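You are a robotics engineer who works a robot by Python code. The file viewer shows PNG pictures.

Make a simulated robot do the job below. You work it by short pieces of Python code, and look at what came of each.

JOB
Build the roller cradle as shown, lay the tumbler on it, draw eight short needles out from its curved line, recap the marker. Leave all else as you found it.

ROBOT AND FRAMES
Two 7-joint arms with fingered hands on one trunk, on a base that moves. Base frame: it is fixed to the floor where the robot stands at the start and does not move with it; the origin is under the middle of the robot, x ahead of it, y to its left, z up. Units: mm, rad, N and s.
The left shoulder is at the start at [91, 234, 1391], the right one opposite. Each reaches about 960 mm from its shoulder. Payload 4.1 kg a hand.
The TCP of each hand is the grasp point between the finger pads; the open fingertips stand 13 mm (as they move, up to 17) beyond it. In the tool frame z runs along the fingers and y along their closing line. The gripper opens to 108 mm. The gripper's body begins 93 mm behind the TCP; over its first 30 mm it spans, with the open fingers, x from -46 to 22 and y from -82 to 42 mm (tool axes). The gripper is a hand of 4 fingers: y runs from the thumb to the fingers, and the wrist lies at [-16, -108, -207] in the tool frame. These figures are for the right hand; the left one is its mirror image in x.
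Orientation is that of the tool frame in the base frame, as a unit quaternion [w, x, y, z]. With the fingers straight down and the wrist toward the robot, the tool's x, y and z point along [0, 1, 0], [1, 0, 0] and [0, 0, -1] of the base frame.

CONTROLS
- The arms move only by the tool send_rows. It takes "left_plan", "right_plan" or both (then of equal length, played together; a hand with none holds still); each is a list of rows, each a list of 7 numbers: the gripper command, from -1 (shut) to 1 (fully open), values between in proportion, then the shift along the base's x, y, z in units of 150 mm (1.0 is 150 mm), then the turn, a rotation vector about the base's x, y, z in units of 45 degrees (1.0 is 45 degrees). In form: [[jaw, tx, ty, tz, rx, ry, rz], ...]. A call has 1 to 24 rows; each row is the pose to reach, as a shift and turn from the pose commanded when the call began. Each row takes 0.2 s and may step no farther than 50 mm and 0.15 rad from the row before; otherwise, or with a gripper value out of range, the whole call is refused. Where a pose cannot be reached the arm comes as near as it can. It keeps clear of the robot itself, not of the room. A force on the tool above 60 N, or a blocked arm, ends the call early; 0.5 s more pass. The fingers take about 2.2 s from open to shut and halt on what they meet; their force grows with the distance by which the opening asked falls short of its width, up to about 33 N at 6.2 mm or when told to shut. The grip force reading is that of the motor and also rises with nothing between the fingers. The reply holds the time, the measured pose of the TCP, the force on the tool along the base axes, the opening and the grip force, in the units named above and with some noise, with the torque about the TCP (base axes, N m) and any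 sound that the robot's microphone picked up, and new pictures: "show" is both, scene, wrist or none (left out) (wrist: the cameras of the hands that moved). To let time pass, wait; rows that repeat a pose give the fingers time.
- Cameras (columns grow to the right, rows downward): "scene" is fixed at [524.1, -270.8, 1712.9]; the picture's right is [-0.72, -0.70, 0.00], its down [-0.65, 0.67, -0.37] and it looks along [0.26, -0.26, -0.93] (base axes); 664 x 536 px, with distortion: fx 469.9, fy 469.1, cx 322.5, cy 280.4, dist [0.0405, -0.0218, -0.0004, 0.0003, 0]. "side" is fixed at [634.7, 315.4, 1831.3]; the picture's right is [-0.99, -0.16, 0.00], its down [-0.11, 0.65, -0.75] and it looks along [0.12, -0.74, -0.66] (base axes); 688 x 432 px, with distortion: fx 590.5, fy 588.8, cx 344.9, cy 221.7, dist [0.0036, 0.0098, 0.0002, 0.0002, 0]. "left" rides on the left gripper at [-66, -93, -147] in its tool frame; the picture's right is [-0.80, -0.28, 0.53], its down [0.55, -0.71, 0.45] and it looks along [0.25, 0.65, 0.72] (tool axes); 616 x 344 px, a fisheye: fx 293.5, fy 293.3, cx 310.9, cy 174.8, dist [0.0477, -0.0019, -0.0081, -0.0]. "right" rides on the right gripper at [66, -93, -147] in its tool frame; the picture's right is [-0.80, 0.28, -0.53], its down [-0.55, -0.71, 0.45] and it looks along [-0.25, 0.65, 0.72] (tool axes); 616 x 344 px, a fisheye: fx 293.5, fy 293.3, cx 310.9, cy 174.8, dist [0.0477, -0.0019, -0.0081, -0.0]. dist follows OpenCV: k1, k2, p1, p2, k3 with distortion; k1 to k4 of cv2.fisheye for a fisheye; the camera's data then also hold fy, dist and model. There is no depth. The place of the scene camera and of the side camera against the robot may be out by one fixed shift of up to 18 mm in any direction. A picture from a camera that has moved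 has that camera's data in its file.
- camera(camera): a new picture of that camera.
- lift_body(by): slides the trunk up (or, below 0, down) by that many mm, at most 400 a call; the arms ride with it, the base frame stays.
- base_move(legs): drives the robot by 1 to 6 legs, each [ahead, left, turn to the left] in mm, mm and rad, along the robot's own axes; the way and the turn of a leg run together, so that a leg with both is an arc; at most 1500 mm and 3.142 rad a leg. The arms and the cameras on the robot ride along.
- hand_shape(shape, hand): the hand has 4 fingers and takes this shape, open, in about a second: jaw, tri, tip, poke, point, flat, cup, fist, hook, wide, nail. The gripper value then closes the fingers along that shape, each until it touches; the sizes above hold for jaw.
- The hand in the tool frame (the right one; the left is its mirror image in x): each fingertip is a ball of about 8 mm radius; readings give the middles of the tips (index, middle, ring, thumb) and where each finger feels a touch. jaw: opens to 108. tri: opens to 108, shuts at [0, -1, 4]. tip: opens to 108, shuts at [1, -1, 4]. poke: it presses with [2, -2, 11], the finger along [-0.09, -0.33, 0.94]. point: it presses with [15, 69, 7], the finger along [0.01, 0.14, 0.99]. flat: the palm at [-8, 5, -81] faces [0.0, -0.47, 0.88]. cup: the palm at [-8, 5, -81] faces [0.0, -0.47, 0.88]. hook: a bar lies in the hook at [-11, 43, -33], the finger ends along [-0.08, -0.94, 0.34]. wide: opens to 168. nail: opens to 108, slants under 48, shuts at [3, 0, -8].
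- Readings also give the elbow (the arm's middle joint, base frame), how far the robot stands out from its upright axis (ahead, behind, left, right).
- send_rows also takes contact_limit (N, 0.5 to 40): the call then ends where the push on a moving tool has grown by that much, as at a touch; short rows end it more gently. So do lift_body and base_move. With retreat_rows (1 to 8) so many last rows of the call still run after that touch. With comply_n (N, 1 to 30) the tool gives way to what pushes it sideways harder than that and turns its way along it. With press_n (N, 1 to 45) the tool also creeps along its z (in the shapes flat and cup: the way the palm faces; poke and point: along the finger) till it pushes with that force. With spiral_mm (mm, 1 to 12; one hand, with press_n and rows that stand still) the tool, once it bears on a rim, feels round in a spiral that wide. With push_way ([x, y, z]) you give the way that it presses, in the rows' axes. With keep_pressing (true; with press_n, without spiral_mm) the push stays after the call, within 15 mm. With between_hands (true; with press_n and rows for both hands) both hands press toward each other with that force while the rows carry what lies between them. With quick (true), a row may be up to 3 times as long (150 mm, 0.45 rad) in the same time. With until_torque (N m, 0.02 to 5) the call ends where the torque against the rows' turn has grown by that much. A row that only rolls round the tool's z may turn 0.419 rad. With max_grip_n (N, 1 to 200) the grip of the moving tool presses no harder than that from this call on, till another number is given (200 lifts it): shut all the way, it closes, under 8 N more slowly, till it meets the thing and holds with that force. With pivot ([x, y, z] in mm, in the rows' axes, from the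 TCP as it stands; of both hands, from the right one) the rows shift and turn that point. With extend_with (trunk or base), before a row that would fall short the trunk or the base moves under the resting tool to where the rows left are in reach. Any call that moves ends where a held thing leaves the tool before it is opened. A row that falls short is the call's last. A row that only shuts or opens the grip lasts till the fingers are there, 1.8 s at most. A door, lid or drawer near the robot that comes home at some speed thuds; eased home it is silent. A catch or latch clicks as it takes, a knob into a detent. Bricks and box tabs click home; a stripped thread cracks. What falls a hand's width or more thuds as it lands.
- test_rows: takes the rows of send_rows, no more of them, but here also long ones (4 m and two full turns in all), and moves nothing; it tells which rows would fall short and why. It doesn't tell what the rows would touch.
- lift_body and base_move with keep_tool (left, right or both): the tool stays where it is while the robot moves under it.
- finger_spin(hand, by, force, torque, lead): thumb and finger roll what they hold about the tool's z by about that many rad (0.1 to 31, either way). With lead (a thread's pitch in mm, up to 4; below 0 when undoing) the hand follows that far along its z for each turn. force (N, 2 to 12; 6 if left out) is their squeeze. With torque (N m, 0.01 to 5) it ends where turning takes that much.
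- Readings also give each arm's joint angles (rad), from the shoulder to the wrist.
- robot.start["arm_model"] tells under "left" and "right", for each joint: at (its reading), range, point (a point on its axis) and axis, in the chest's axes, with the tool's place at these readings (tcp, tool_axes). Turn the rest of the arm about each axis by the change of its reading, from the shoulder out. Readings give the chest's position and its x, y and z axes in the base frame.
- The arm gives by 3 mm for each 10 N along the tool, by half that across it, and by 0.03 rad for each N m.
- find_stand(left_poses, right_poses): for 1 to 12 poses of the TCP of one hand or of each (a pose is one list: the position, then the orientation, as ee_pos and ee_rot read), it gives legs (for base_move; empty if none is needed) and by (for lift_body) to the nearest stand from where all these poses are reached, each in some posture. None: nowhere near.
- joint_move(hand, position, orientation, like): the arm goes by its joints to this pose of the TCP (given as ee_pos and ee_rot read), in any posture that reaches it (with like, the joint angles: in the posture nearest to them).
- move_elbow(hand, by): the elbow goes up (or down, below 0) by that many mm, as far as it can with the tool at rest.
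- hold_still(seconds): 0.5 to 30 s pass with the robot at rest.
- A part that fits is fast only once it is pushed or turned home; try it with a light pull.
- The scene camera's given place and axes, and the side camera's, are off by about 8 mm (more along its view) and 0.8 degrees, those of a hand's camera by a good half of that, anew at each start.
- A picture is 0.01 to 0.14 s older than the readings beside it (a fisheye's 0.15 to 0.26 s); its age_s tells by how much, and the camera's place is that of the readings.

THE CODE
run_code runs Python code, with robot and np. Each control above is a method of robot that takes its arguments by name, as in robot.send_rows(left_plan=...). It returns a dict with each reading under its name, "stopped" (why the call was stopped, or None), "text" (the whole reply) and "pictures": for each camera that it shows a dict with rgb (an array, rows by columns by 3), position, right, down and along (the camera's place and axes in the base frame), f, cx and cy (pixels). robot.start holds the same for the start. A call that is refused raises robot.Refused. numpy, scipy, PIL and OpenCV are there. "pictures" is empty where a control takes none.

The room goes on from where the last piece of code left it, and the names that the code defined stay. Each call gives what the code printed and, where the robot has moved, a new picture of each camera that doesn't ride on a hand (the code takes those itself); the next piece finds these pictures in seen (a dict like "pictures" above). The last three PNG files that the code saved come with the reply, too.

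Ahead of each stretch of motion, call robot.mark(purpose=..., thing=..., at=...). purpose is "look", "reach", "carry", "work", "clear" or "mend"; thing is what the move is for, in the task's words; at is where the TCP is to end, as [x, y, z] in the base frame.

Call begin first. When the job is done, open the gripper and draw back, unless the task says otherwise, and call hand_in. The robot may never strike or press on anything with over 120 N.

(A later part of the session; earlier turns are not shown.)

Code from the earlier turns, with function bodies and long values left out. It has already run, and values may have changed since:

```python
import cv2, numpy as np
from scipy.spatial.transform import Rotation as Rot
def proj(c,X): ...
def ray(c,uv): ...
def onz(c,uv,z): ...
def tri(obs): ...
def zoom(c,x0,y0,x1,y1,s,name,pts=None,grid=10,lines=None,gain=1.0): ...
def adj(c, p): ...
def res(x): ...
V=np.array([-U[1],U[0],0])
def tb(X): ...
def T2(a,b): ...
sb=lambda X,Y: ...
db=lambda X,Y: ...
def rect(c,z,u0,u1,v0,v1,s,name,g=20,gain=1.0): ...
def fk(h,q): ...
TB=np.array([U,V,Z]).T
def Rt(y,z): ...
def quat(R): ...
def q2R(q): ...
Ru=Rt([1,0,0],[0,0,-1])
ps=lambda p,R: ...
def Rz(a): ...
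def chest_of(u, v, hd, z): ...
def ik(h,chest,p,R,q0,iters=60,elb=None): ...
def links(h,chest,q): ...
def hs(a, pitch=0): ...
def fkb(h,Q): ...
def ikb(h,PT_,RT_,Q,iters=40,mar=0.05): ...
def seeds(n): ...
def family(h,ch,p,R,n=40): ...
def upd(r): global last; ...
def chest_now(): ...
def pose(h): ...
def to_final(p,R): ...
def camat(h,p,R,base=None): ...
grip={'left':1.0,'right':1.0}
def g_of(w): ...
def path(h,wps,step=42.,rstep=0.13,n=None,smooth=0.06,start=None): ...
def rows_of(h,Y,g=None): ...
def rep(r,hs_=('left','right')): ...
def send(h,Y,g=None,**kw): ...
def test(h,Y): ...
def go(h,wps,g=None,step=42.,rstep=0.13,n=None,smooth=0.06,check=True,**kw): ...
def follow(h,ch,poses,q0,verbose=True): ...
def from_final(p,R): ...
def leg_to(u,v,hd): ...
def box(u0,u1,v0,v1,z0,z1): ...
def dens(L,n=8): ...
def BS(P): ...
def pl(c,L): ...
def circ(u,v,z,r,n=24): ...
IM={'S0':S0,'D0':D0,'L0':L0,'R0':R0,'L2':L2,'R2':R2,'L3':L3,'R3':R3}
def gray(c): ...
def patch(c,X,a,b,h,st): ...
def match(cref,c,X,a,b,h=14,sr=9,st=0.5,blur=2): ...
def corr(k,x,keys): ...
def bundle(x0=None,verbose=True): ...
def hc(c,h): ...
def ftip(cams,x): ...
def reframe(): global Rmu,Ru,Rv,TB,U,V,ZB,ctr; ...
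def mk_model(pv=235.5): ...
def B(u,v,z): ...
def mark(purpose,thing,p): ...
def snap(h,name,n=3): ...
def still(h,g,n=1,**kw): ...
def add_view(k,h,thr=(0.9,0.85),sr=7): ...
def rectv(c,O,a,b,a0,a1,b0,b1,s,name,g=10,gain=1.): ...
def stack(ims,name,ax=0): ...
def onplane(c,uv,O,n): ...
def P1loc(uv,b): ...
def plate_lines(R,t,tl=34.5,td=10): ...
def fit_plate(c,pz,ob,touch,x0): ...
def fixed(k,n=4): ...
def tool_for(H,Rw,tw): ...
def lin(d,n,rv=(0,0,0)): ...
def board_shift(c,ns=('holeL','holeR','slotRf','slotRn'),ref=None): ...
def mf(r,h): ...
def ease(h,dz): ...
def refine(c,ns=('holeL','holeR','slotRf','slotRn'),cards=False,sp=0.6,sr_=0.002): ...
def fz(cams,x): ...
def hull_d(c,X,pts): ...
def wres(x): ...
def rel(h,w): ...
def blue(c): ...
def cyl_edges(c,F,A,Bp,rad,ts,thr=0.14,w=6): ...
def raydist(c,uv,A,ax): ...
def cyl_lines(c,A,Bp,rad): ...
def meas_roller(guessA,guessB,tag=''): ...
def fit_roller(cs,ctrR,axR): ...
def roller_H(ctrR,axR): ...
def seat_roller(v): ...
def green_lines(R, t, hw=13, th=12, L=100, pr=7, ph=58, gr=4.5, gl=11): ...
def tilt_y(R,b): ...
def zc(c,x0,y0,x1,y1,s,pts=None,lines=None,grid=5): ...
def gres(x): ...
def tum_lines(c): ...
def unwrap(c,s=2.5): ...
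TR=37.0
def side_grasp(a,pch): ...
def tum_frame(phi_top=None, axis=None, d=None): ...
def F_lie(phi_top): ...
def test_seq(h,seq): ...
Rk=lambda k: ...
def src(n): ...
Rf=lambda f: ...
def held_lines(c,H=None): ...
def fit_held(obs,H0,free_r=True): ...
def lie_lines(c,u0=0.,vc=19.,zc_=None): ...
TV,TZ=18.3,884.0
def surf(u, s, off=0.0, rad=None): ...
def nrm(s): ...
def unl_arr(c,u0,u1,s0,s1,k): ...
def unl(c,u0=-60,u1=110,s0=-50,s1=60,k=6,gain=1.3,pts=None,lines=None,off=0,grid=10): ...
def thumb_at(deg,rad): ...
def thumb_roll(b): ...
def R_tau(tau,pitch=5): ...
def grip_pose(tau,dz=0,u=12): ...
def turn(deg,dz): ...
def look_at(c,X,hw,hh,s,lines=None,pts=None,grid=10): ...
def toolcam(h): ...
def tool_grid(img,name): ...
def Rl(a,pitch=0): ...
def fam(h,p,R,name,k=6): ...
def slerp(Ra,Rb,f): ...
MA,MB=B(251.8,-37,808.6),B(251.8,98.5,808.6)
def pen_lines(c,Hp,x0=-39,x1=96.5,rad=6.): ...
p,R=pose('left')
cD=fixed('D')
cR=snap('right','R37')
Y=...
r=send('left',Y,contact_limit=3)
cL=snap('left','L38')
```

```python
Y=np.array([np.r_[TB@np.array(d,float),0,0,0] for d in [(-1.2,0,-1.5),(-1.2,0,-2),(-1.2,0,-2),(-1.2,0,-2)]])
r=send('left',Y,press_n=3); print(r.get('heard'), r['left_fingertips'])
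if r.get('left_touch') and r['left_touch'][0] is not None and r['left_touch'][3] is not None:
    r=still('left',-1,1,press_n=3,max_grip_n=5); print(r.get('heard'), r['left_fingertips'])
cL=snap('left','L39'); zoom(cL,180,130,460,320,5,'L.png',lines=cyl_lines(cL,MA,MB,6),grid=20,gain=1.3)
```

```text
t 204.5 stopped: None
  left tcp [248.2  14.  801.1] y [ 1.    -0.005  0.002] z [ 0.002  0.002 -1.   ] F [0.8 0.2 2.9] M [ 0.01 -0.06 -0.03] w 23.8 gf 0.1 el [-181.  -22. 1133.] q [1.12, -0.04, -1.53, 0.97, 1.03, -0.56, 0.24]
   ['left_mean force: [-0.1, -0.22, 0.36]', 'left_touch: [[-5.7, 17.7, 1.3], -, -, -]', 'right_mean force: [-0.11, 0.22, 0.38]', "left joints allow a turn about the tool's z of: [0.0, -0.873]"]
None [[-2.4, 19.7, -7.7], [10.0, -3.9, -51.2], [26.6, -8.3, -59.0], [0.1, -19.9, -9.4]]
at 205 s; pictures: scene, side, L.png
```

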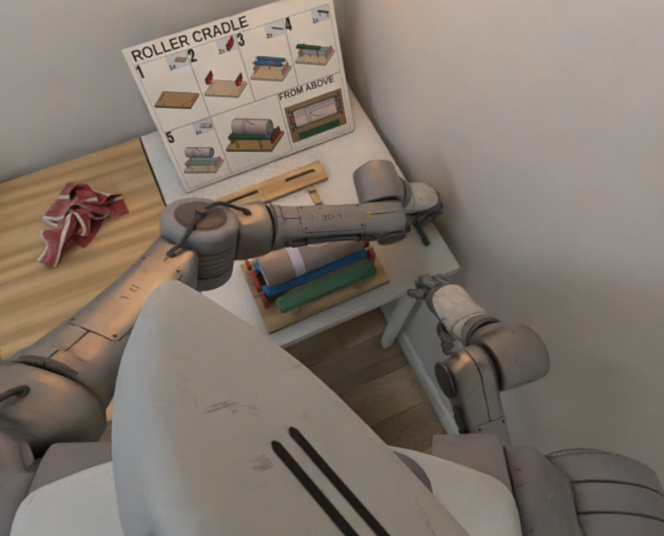

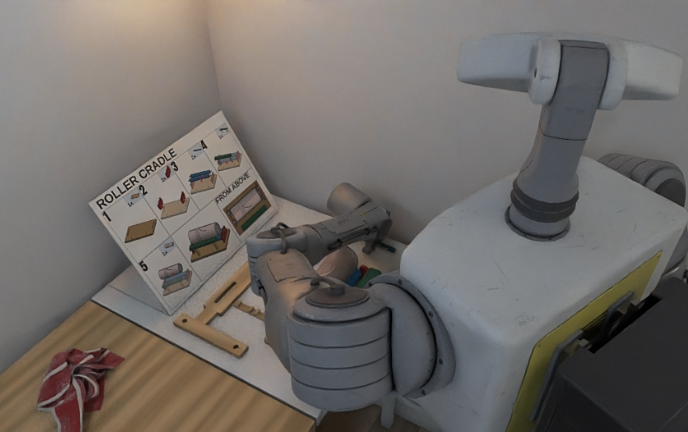

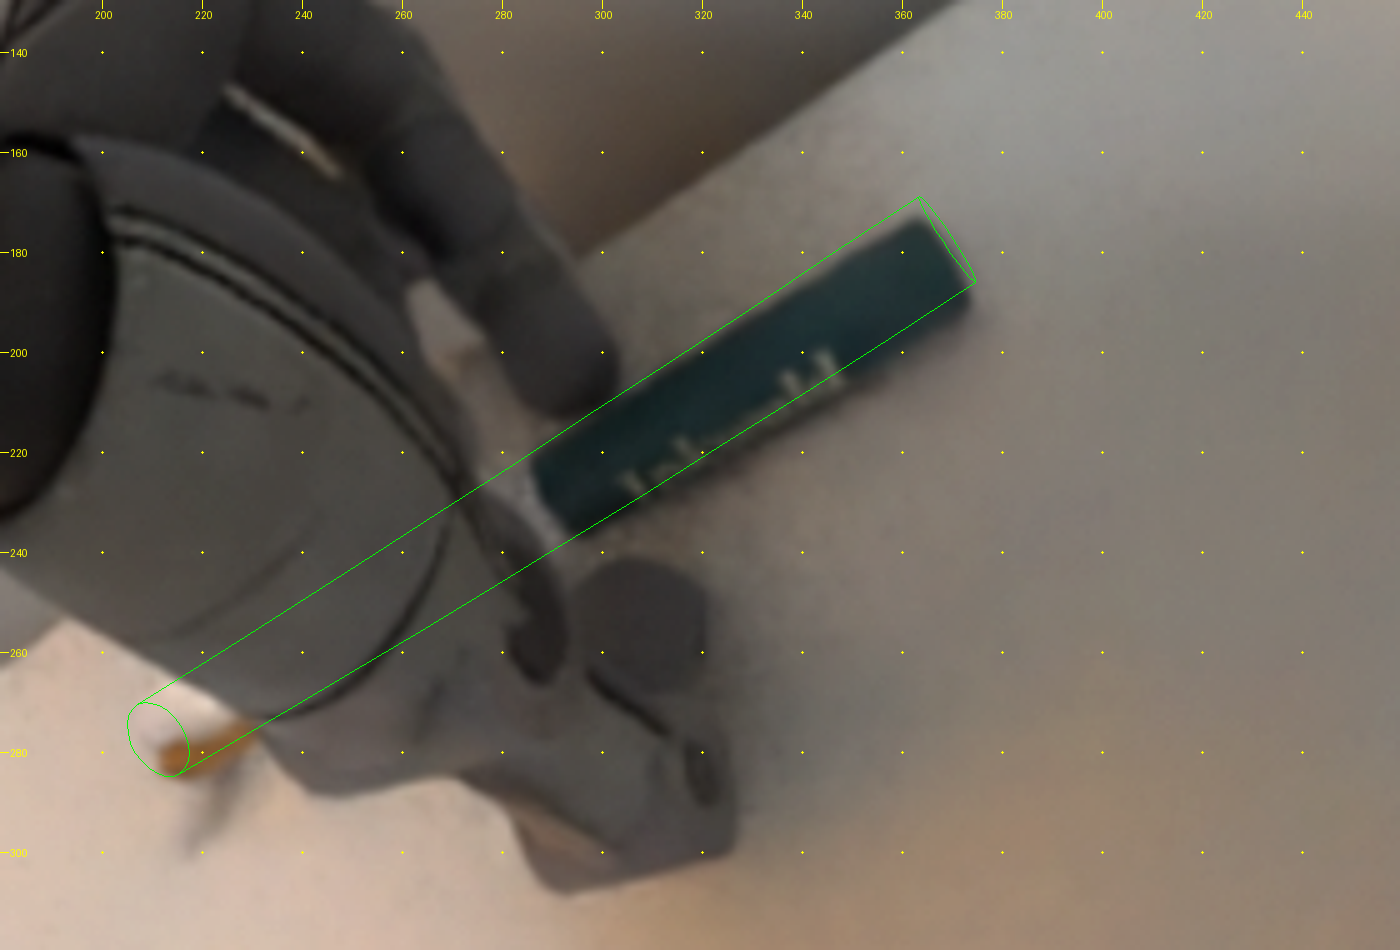

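```python
r=send('left',np.zeros((3,6)),g=[grip['left'],grip['left'],-1],press_n=3,max_grip_n=5); print(r.get('heard'), r['left_fingertips'])
cL=snap('left','L40'); zoom(cL,180,130,460,320,5,'L.png',lines=cyl_lines(cL,MA,MB,6),grid=20,gain=1.3)
```

```text
t 206.0 stopped: None
  left tcp [247.8  14.2 800.9] y [ 1.    -0.003  0.002] z [ 0.002  0.002 -1.   ] F [ 0.8 -0.1  1.9] M [-0.03 -0.04  0.03] w 9.5 gf 5.2 el [-181.  -23. 1132.] q [1.12, -0.04, -1.53, 0.97, 1.03, -0.56, 0.24]
   ['left_mean force: [-0.46, -0.79, 3.33]', 'left_touch: [[-4.4, 8.4, -2.9], -, -, [-2.0, -6.3, -6.4]]', 'right_mean force: [-0.09, -0.11, -0.09]', "left joints allow a turn about the tool's z of: [0.0, -0.873]"]
None [[-2.5, 13.2, -8.1], [8.4, -3.8, -53.3], [26.6, -7.4, -61.6], [-1.5, -12.3, -9.6]]
at 206 s; pictures: scene, side, L.png
```

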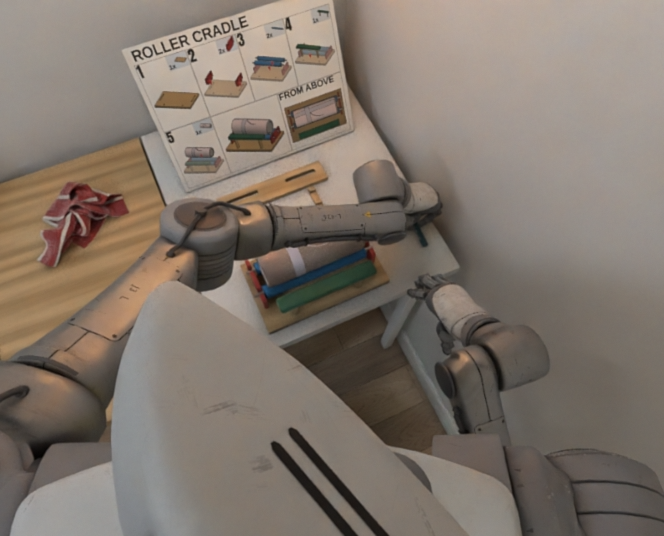

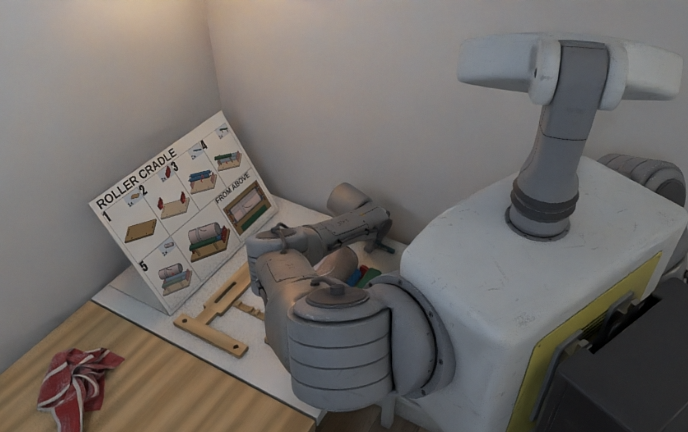

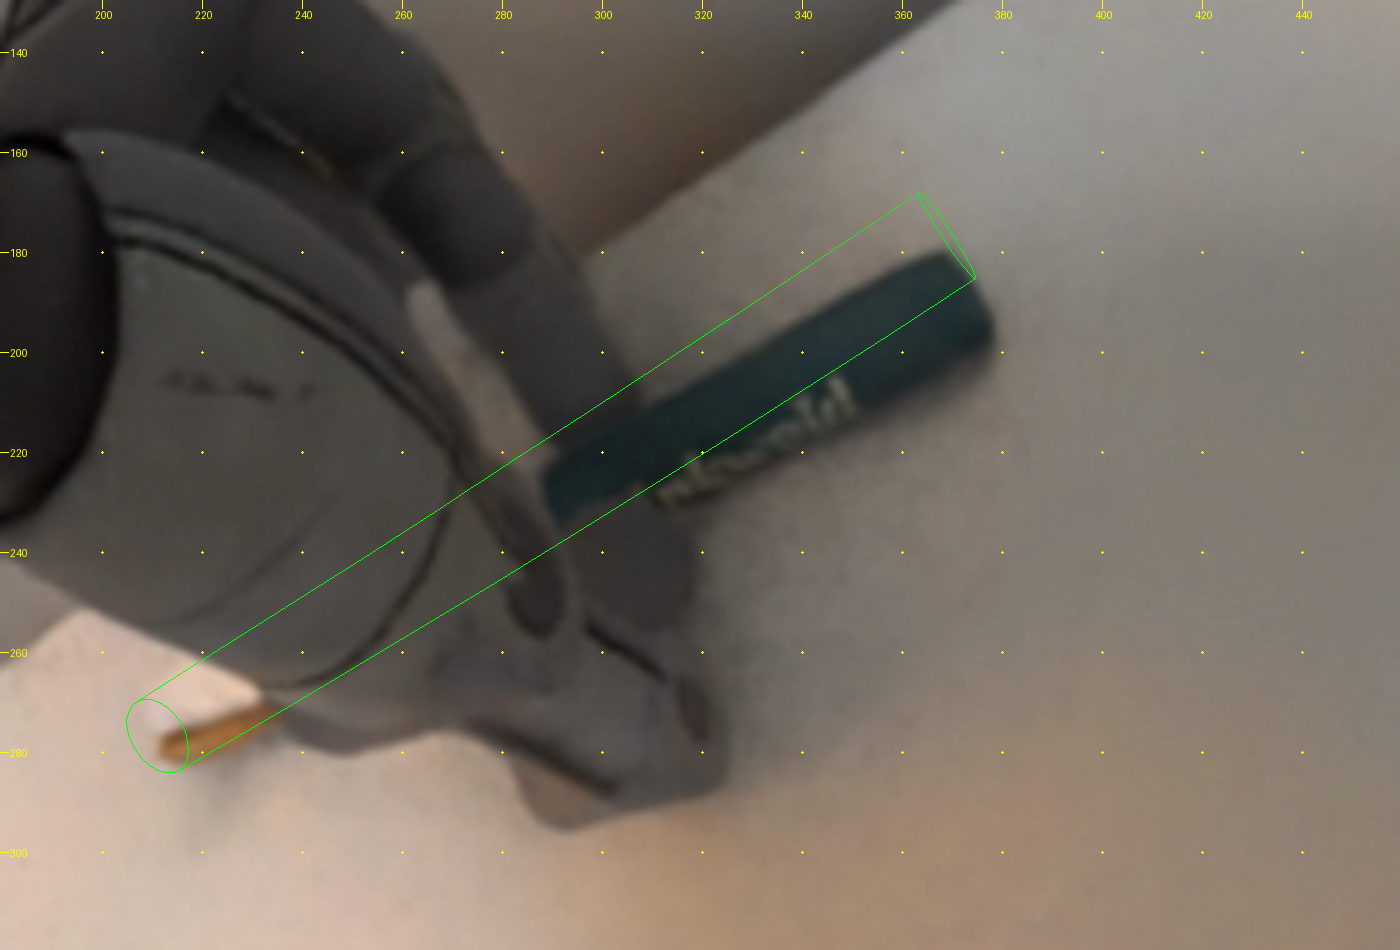

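```python
p,R=pose('left'); Pput=(p.copy(),R.copy())
mark('carry','marker',B(50,0,1115))
Y=np.array([np.r_[TB@np.array(d,float),0,0,0] for d in [(0,0,6),(0,0,14),(-1,0,22),(-3,0,30)]])
r=send('left',Y,g=-1); print(r.get('heard'), r['left_fingertips'])
cL=snap('left','L41'); cS=fixed('S'); cD=fixed('D')
Hp=(np.array([0,0.5,-6.5]),np.array([0.999,0.04,0]))
zoom(cL,180,130,460,320,5,'L.png',lines=pen_lines(cL,Hp,-50,85.5),grid=20,gain=1.3)
X=pose('left')[0]+V*10
stack([look_at(cD,X,45,35,8,lines=pen_lines(cD,Hp,-50,85.5)[:2]),look_at(cS,X,45,35,8,lines=pen_lines(cS,Hp,-50,85.5)[:2])],'B.png',1)
```

```text
t 207.4 stopped: None
  left tcp [245.2  13.7 829.9] y [ 1.    -0.003  0.002] z [ 0.002  0.002 -1.   ] F [ 0.4 -0.2 -0.3] M [-0.02  0.02  0.  ] w 9.6 gf 4.7 el [-188.   -0. 1152.] q [1.18, 0.02, -1.57, 1.1, 1.01, -0.58, 0.36]
   ['left_touch: [[-1.5, 7.3, -6.8], -, -, [-2.9, -6.4, -6.6]]', "left joints allow a turn about the tool's z of: [0.175, -1.222]"]
None [[-2.5, 13.2, -8.1], [8.9, -2.1, -61.1], [26.6, -5.3, -68.4], [-1.5, -12.3, -9.6]]
at 207 s; pictures: scene, side, L.png, B.png
```

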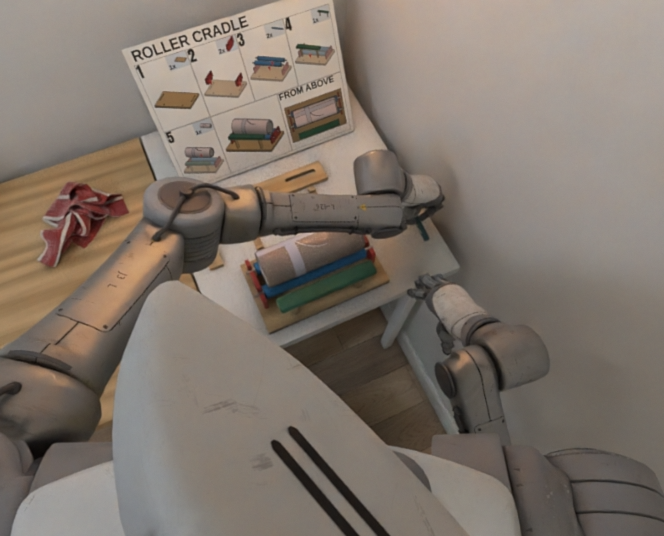

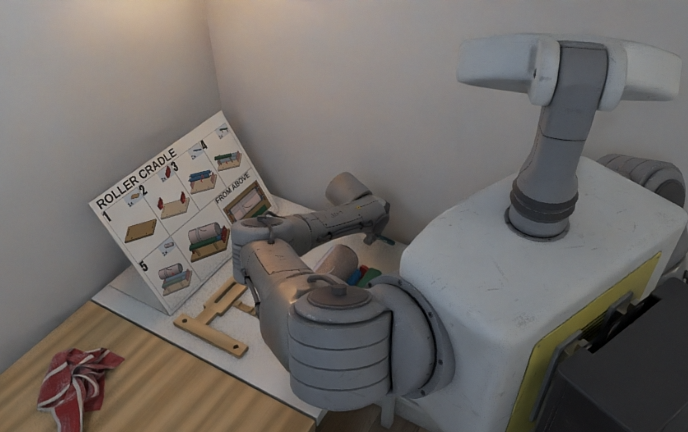

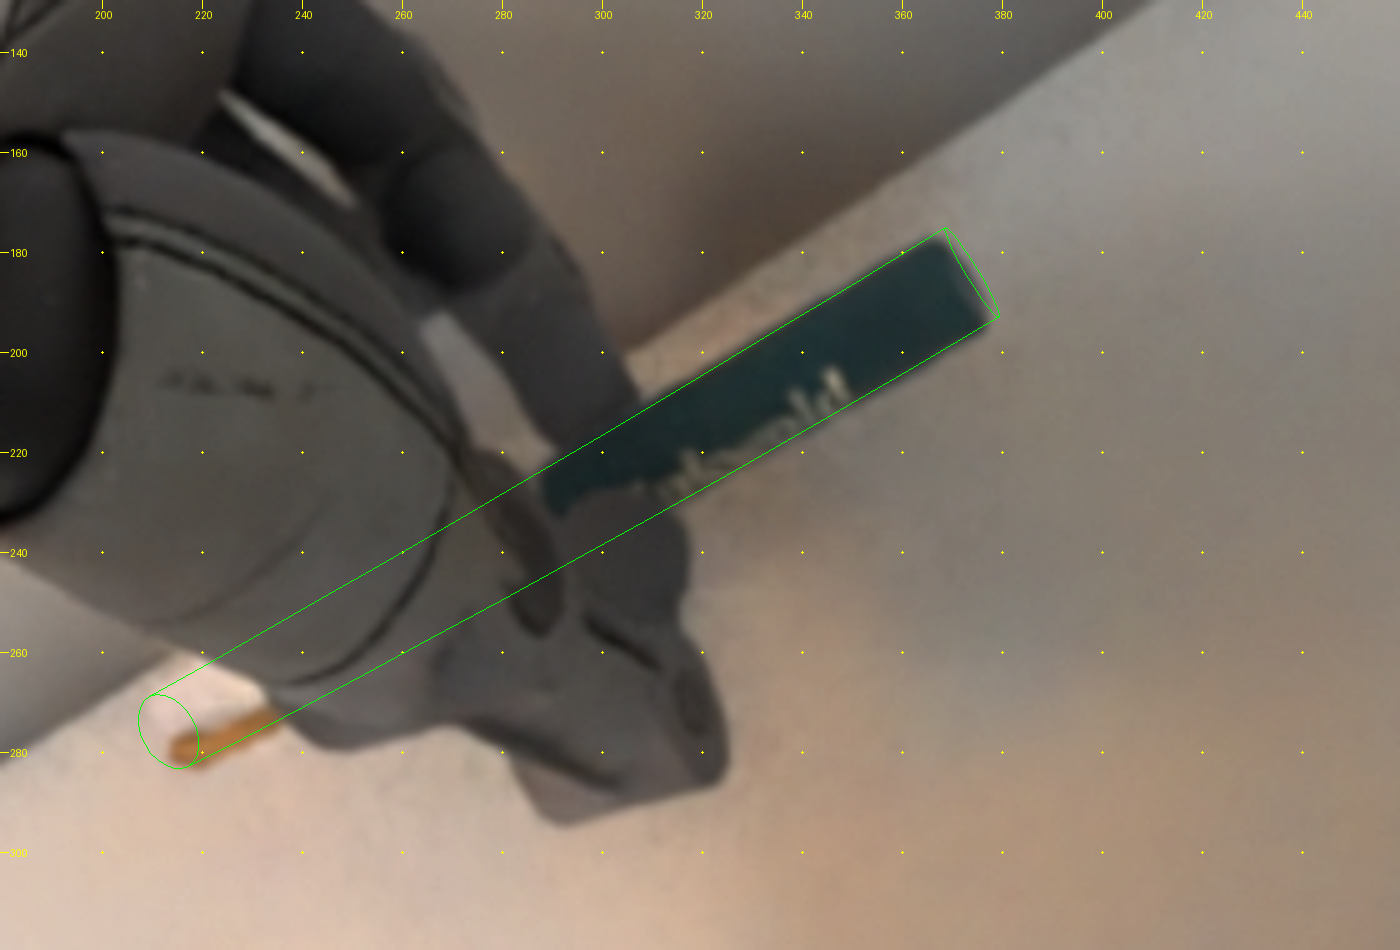

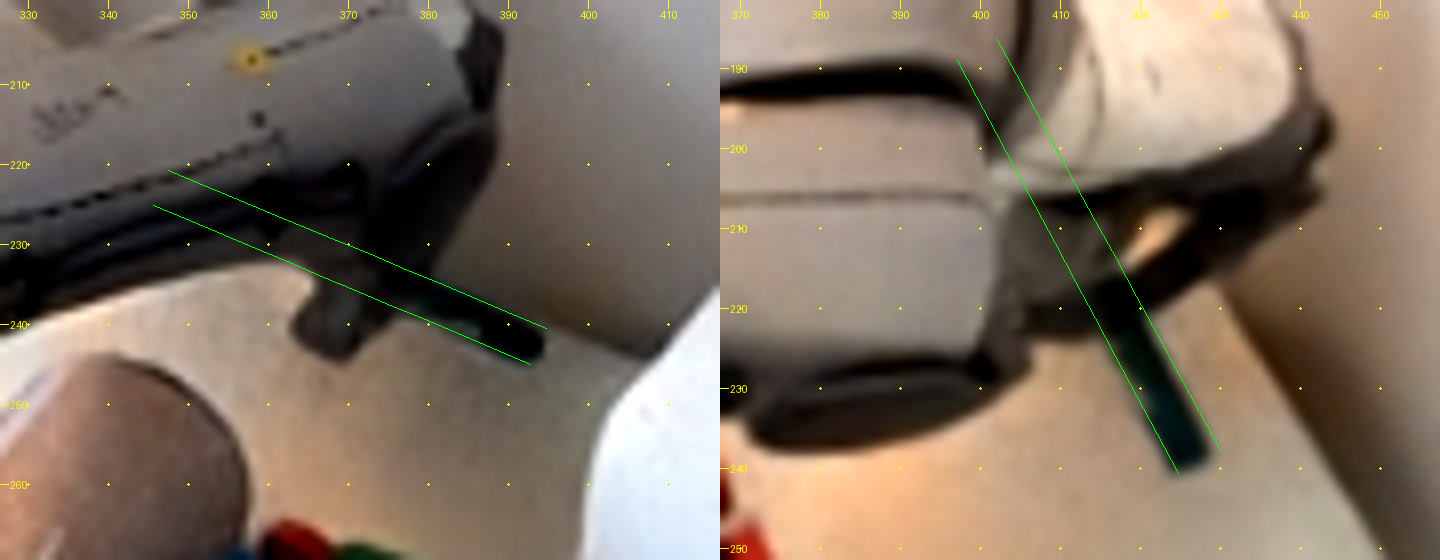

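```python
def hand_balls(h,p,R):
    m=1 if h=='right' else -1
    L=[(0,0,0,14),(0,35,0,14),(-20,35,0,14),(0,-35,0,14),(-10,50,-35,25),(-25,45,-35,22),(-10,15,-85,38),(0,-45,-50,28),(-12,-25,-120,45),(-14,-70,-165,42),(-16,-108,-207,55),(66,-95,-148,25),(30,-90,-150,18)]
    A=np.array(L,float); A[:,0]*=m; return p+A[:,:3]@R.T,A[:,3]
def gap(wl,wr):
    a,ra=hand_balls('left',*wl); b,rb=hand_balls('right',*wr); D=np.linalg.norm(a[:,None]-b[None],axis=2)-ra[:,None]-rb[None]; return D.min()
def env_gap(h,w):
    a,ra=hand_balls(h,*w); T=np.array([tb(x) for x in a])
    du=np.clip(np.abs(T[:,0])-102,0,None); dt=np.hypot(du,np.clip(np.hypot(T[:,1]-TV,T[:,2]-TZ)-TR,0,None))-ra
    def box(lo,hi): return np.linalg.norm(np.maximum(np.maximum(np.array(lo)-T,T-np.array(hi)),0),axis=1)-ra
    return dt.min(),box((-100,-76,875),(100,-46,887)).min(),box((-900,-113,760),(288,450,802)).min(),(307-T[:,0]-ra).min()
def poses_of(h,Y):
    p,R=pose(h); return [(p+y[:3],Rot.from_rotvec(y[3:]).as_matrix()@R) for y in Y]
def both(YL,YR,gl=None,gr=None,**kw):
    rl=rows_of('left',YL,gl); rr=rows_of('right',YR,gr); r=upd(robot.send_rows(left_plan=rl,right_plan=rr,**kw)); grip['left']=rl[-1][0]; grip['right']=rr[-1][0]; rep(r); return r
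def test2(YL,YR):
    t=robot.test_rows(left_plan=rows_of('left',YL),right_plan=rows_of('right',YR))['text']; print('test:',t[:600]); return t
p,R=pose('left'); RH=Rl(90); PH=B(60,-10,1070); RR=hs(-35); PRg=B(60-6.5,-10,1002.5)
YL=path('left',[(B(225,12,900),slerp(R,RH,.08)),(B(165,5,1010),slerp(R,RH,.45)),(B(90,-5,1062),slerp(R,RH,.85)),(PH,RH)],n=21)
YL=np.vstack([YL,np.tile(YL[-1],(3,1))])
pr,Rr=pose('right'); wv=np.array([-16,-108,-207.]); PR0=PRg-RR[:,2]*60; w_a=pr+Rr@wv; w_b=PR0+RR@wv; print(tb(w_a),tb(w_b))
wps=[]
for f in (.25,.5,.75,1):
    Q=slerp(Rr,RR,f); wps.append((w_a+(w_b-w_a)*f+TB@np.array([10,-12,15])*np.sin(np.pi*f)-Q@wv,Q))
YR=path('right',wps,n=17,smooth=0.03); YR=np.vstack([np.zeros((7,6)),YR])
for wl,wr in zip(poses_of('left',YL),poses_of('right',YR)):
    tip=wl[0]+wl[1]@np.array([86,3,-6.5]); print(tb(wl[0]).round(),tb(tip).round(),tb(wr[0]).round(),round(gap(wl,wr)),np.round(env_gap('left',wl)),np.round(env_gap('right',wr)))
print(np.linalg.norm(np.diff(YL[:,3:],axis=0),axis=1).max(),np.linalg.norm(np.diff(YR[:,3:],axis=0),axis=1).max())
t=test2(YL,YR)
```

```text
[ 155.06456795 -328.81785348 1072.79311282] [ 118.17648772 -290.65985095  986.5       ]
[242.  13. 841.] [243. 100. 847.] [ 146. -201.  877.] 76 [65. 85. 25. -9.] [125.  78.  81.  97.]
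[234.  13. 867.] [232.  99. 869.] [ 146. -201.  877.] 91 [56. 80. 49.  1.] [125.  78.  81.  97.]
[224.  12. 894.] [218.  98. 891.] [ 146. -201.  877.] 105 [46. 79. 75. 13.] [125.  78.  81.  97.]
[215.  11. 916.] [204.  96. 907.] [ 146. -201.  877.] 117 [43. 82. 94. 26.] [125.  78.  81.  97.]
[207.  10. 933.] [191.  93. 918.] [ 146. -201.  877.] 118 [ 43.  82. 110.  39.] [125.  78.  81.  97.]
[198.   9. 949.] [178.  90. 928.] [ 146. -201.  877.] 115 [ 47.  82. 125.  52.] [125.  78.  81.  97.]
[189.   8. 965.] [166.  86. 937.] [ 146. -201.  877.] 115 [ 53.  85. 140.  66.] [125.  78.  81.  97.]
[181.   7. 981.] [154.  81. 946.] [ 142. -197.  880.] 112 [ 59.  91. 154.  80.] [123.  75.  81.  96.]
[172.   6. 996.] [143.  76. 955.] [ 133. -189.  885.] 107 [ 66.  98. 168.  94.] [117.  71.  82.  96.]
[ 163.    5. 1008.] [132.  70. 961.] [ 122. -179.  892.] 99 [ 74. 105. 180. 105.] [110.  62.  84.  96.]
[ 153.    3. 1017.] [122.  64. 964.] [ 110. -169.  899.] 92 [ 81. 111. 190. 117.] [104.  52.  87.  97.]
[ 143.    2. 1025.] [112.  57. 966.] [ 101. -159.  907.] 84 [ 87. 116. 197. 129.] [98. 45. 92. 98.]
[ 133.    1. 1032.] [103.  49. 968.] [  94. -149.  917.] 77 [ 94. 122. 205. 142.] [91. 42. 99. 98.]
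[ 123.   -1. 1039.] [ 94.  42. 970.] [  88. -139.  926.] 70 [102. 129. 213. 154.] [ 85.  40. 107. 100.]
[ 113.   -2. 1046.] [ 86.  34. 972.] [  81. -129.  936.] 66 [105. 136. 221. 167.] [ 80.  39. 115. 103.]
[ 103.   -3. 1052.] [ 79.  26. 975.] [  77. -119.  946.] 63 [105. 134. 217. 179.] [ 74.  42. 123. 105.]
[  93.   -5. 1058.] [ 72.  18. 978.] [  76. -109.  955.] 64 [104. 130. 212. 192.] [ 70.  47. 131. 107.]
[  83.   -6. 1063.] [ 66.  10. 980.] [  74. -100.  964.] 65 [102. 126. 207. 205.] [ 67.  53. 138. 110.]
[  72.   -8. 1067.] [ 60.   2. 982.] [ 73. -90. 974.] 64 [101. 124. 202. 218.] [ 65.  61. 145. 115.]
[  64.   -9. 1069.] [ 55.  -4. 983.] [ 75. -82. 981.] 63 [100. 123. 198. 228.] [ 64.  66. 150. 119.]
[  60.  -10. 1070.] [ 53.  -7. 984.] [ 79. -75. 988.] 61 [100. 123. 197. 233.] [ 63.  72. 151. 122.]
[  60.  -10. 1070.] [ 53.  -7. 984.] [ 83. -67. 995.] 54 [100. 123. 197. 233.] [ 63.  77. 152. 121.]
[  60.  -10. 1070.] [ 53.  -7. 984.] [  87.  -62. 1000.] 48 [100. 123. 197. 233.] [ 64.  78. 153. 120.]
[  60.  -10. 1070.] [ 53.  -7. 984.] [  88.  -59. 1002.] 45 [100. 123. 197. 233.] [ 64.  79. 152. 120.]
0.11162798775267153 0.11266131116521004
test: every row is in reach
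left fingertips at the last pose, as now bent (base frame): [[793.0, -573.0, 1073.0], [797.0, -518.0, 1061.0], [798.0, -509.0, 1043.0], [770.0, -563.0, 1072.0]]
right fingertips at the last pose, as now bent (base frame): [[741.0, -641.0, 1012.0], [741.0, -642.0, 993.0], [737.0, -643.0, 975.0], [709.0, -523.0, 996.0]]
at 207 s; pictures: scene, side
```

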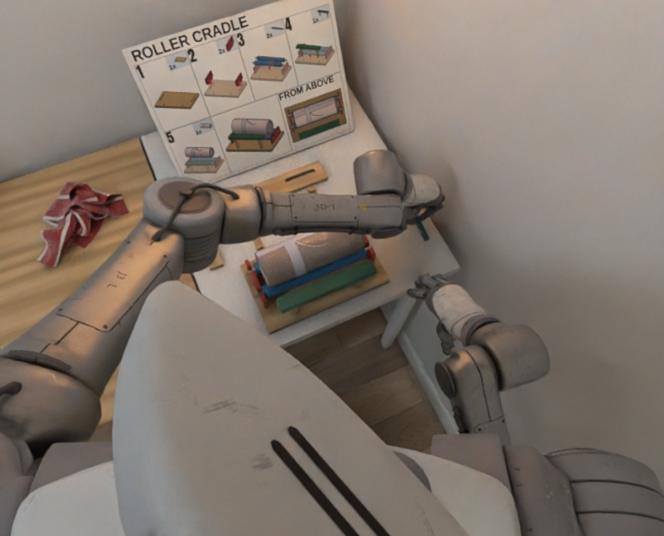

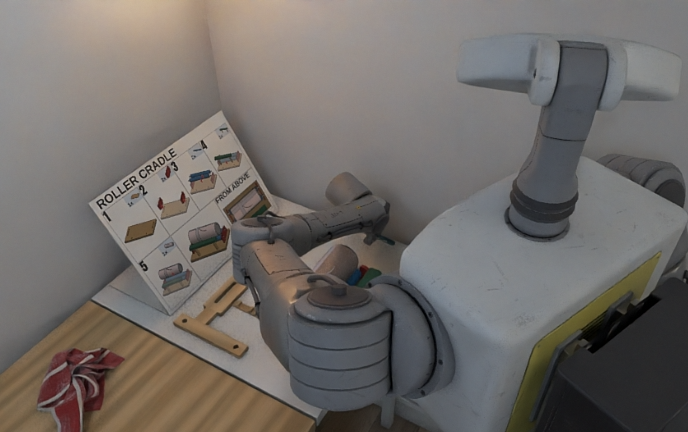

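```python
mark('carry','marker',PH)
gr=np.r_[np.linspace(1,g_of(44),9)[1:],np.full(16,g_of(44))]
r=both(YL,YR,-1,gr); print(r.get('heard'), r['left_fingertips'], r['right_fingertips'])
cL=snap('left','L42'); cR=snap('right','R42'); cS=fixed('S'); cD=fixed('D')
zoom(cL,0,60,460,344,3,'L.png',lines=pen_lines(cL,Hp,-50,85.5),grid=20,gain=1.3)
zoom(cR,100,0,560,344,3,'R.png',lines=pen_lines(cR,Hp,-50,85.5),grid=20,gain=1.4)
```

```text
t 212.6 stopped: None
  left tcp [  59.8   -9.2 1071. ] y [ 0.     1.    -0.008] z [ 1.    -0.    -0.001] F [ 0.3  0.1 -0.5] M [0.03 0.   0.04] w 9.9 gf 5.2 el [-366. -339.  932.] q [-0.15, -0.11, -0.7, 2.08, -0.29, -0.47, 1.66]
  right tcp [  88.2  -59.8 1001.5] y [ 0.819  0.573 -0.006] z [-0.573  0.819 -0.001] F [ 0.9 -0.4  0. ] M [0.   0.   0.03] w 42.9 gf 0.0 el [  -6. -609.  947.] q [-0.42, 0.1, -0.32, 2.3, 0.48, -0.35, 1.1]
   ['left_touch: [[-2.5, 6.7, -7.5], -, -, [-1.5, -5.1, -7.0]]', "left joints allow a turn about the tool's z of: [5.411, -0.175]", "right joints allow a turn about the tool's z of: [2.094, -6.283]"]
None [[-2.5, 13.2, -8.1], [8.9, -2.1, -61.1], [26.6, -5.3, -68.4], [-1.5, -12.3, -9.6]] [[8.3, 29.2, 3.9], [-10.0, 30.1, 4.2], [-27.8, 30.0, 0.5], [-1.9, -30.0, 3.6]]
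at 213 s; pictures: scene, side, L.png, R.png
```

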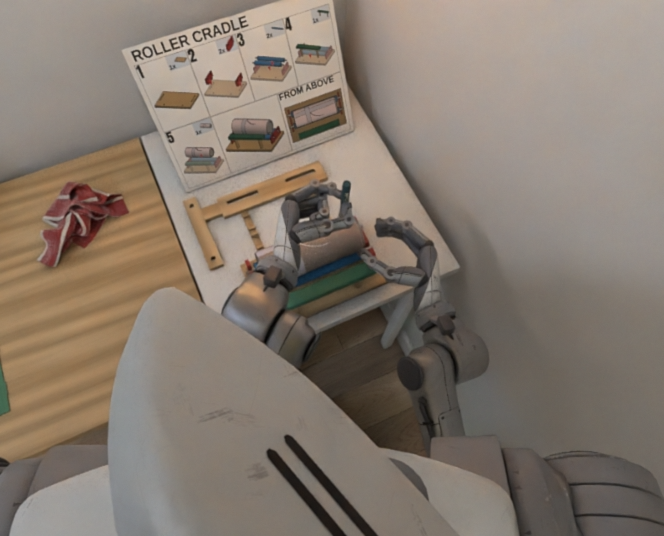

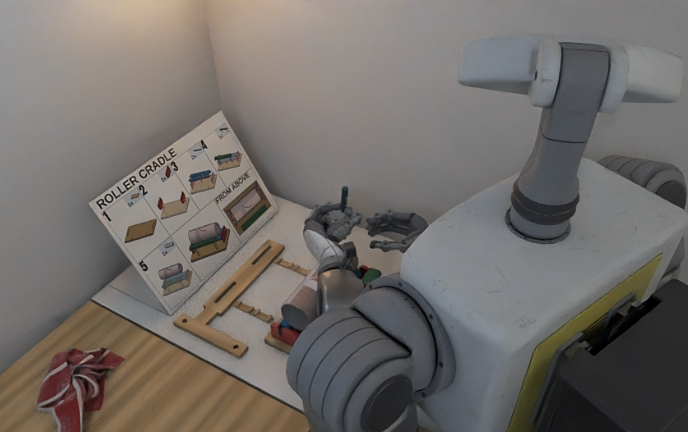

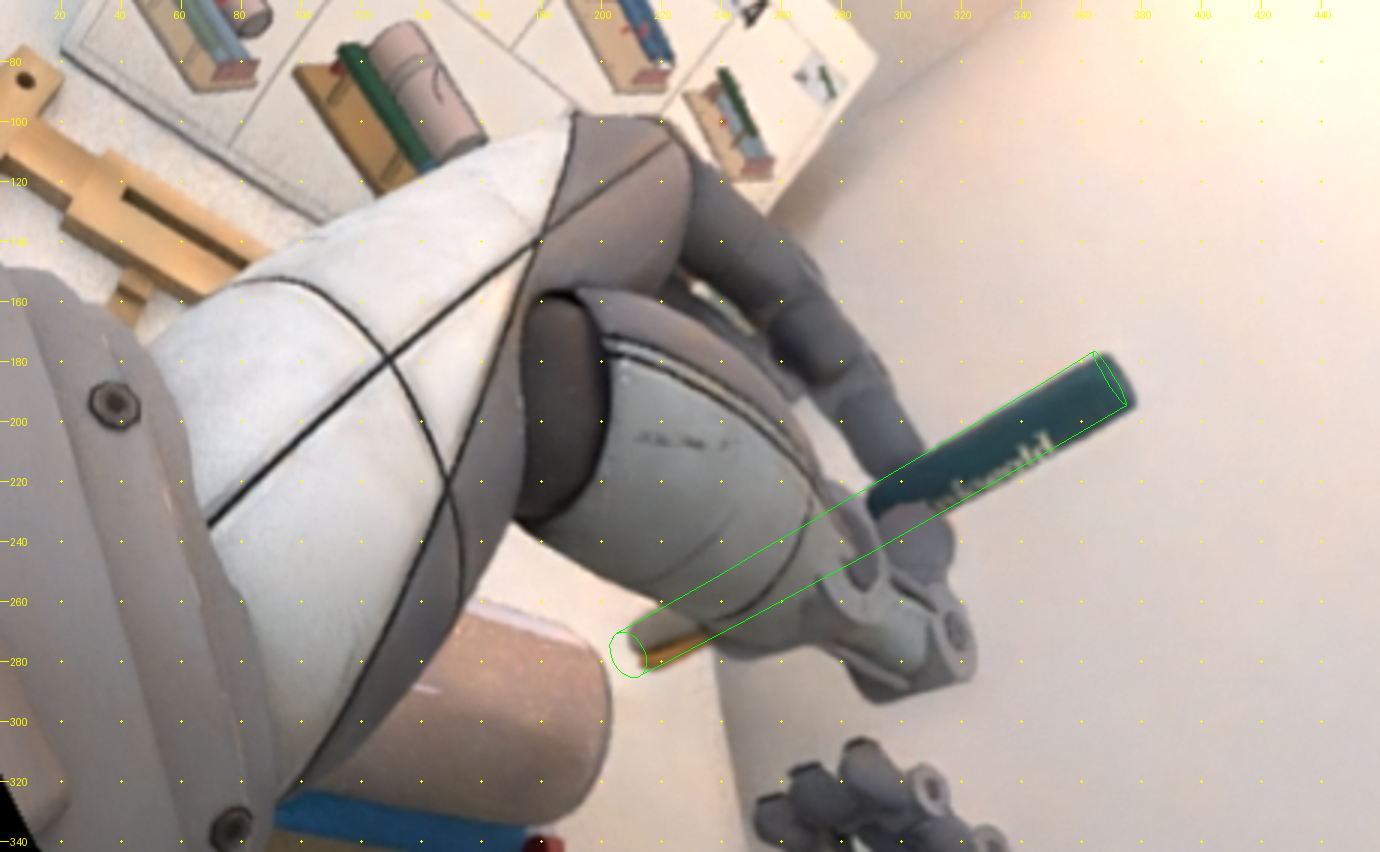

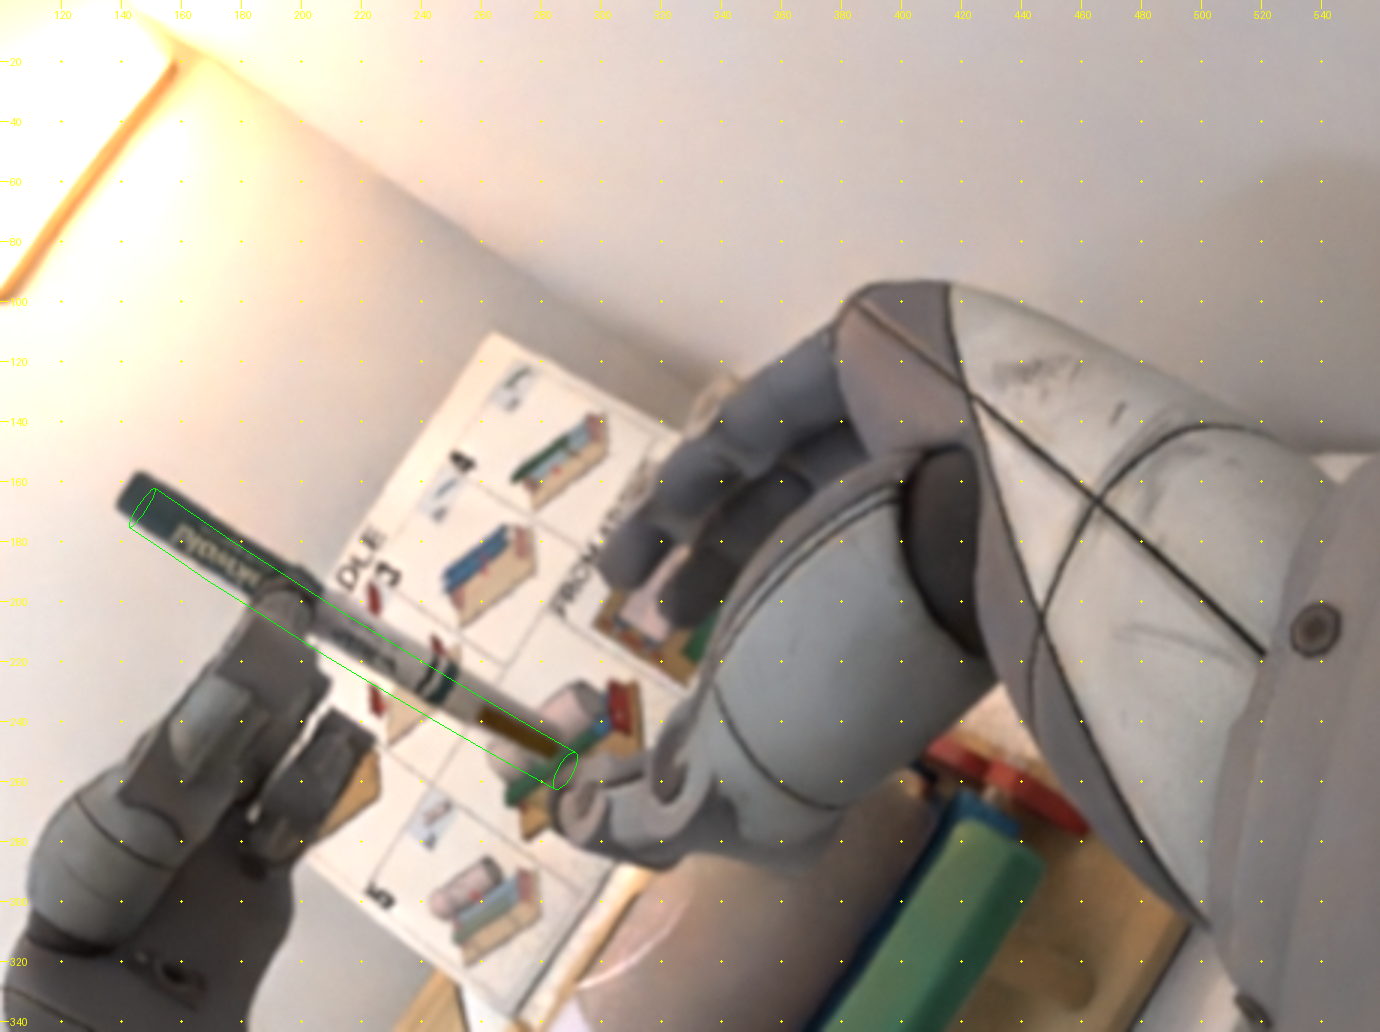

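```python
cR2=refine(cR,ns=(),cards=True,sp=1.5,sr_=0.005); cL2=refine(cL,ns=(),cards=True,sp=1.5,sr_=0.005)
a=zc(cR,130,145,300,275,7,grid=10); a.save('R.png')
b=zc(cL,195,160,395,300,6,grid=10); b.save('L.png')
X=pose('left')[0]
stack([look_at(cS,X,25,30,12,lines=pen_lines(cS,Hp,-50,85.5)[:2]),look_at(cD,X,25,30,12,lines=pen_lines(cD,Hp,-50,85.5)[:2])],'B.png',1)
```

```text
refine 33 [ 0.405   0.4783  2.5992 -0.007   0.0026 -0.0012]
refine 28 [-0.091  -0.3703 -1.9852  0.005  -0.0019 -0.0014]
at 213 s; pictures: R.png, L.png, B.png
```

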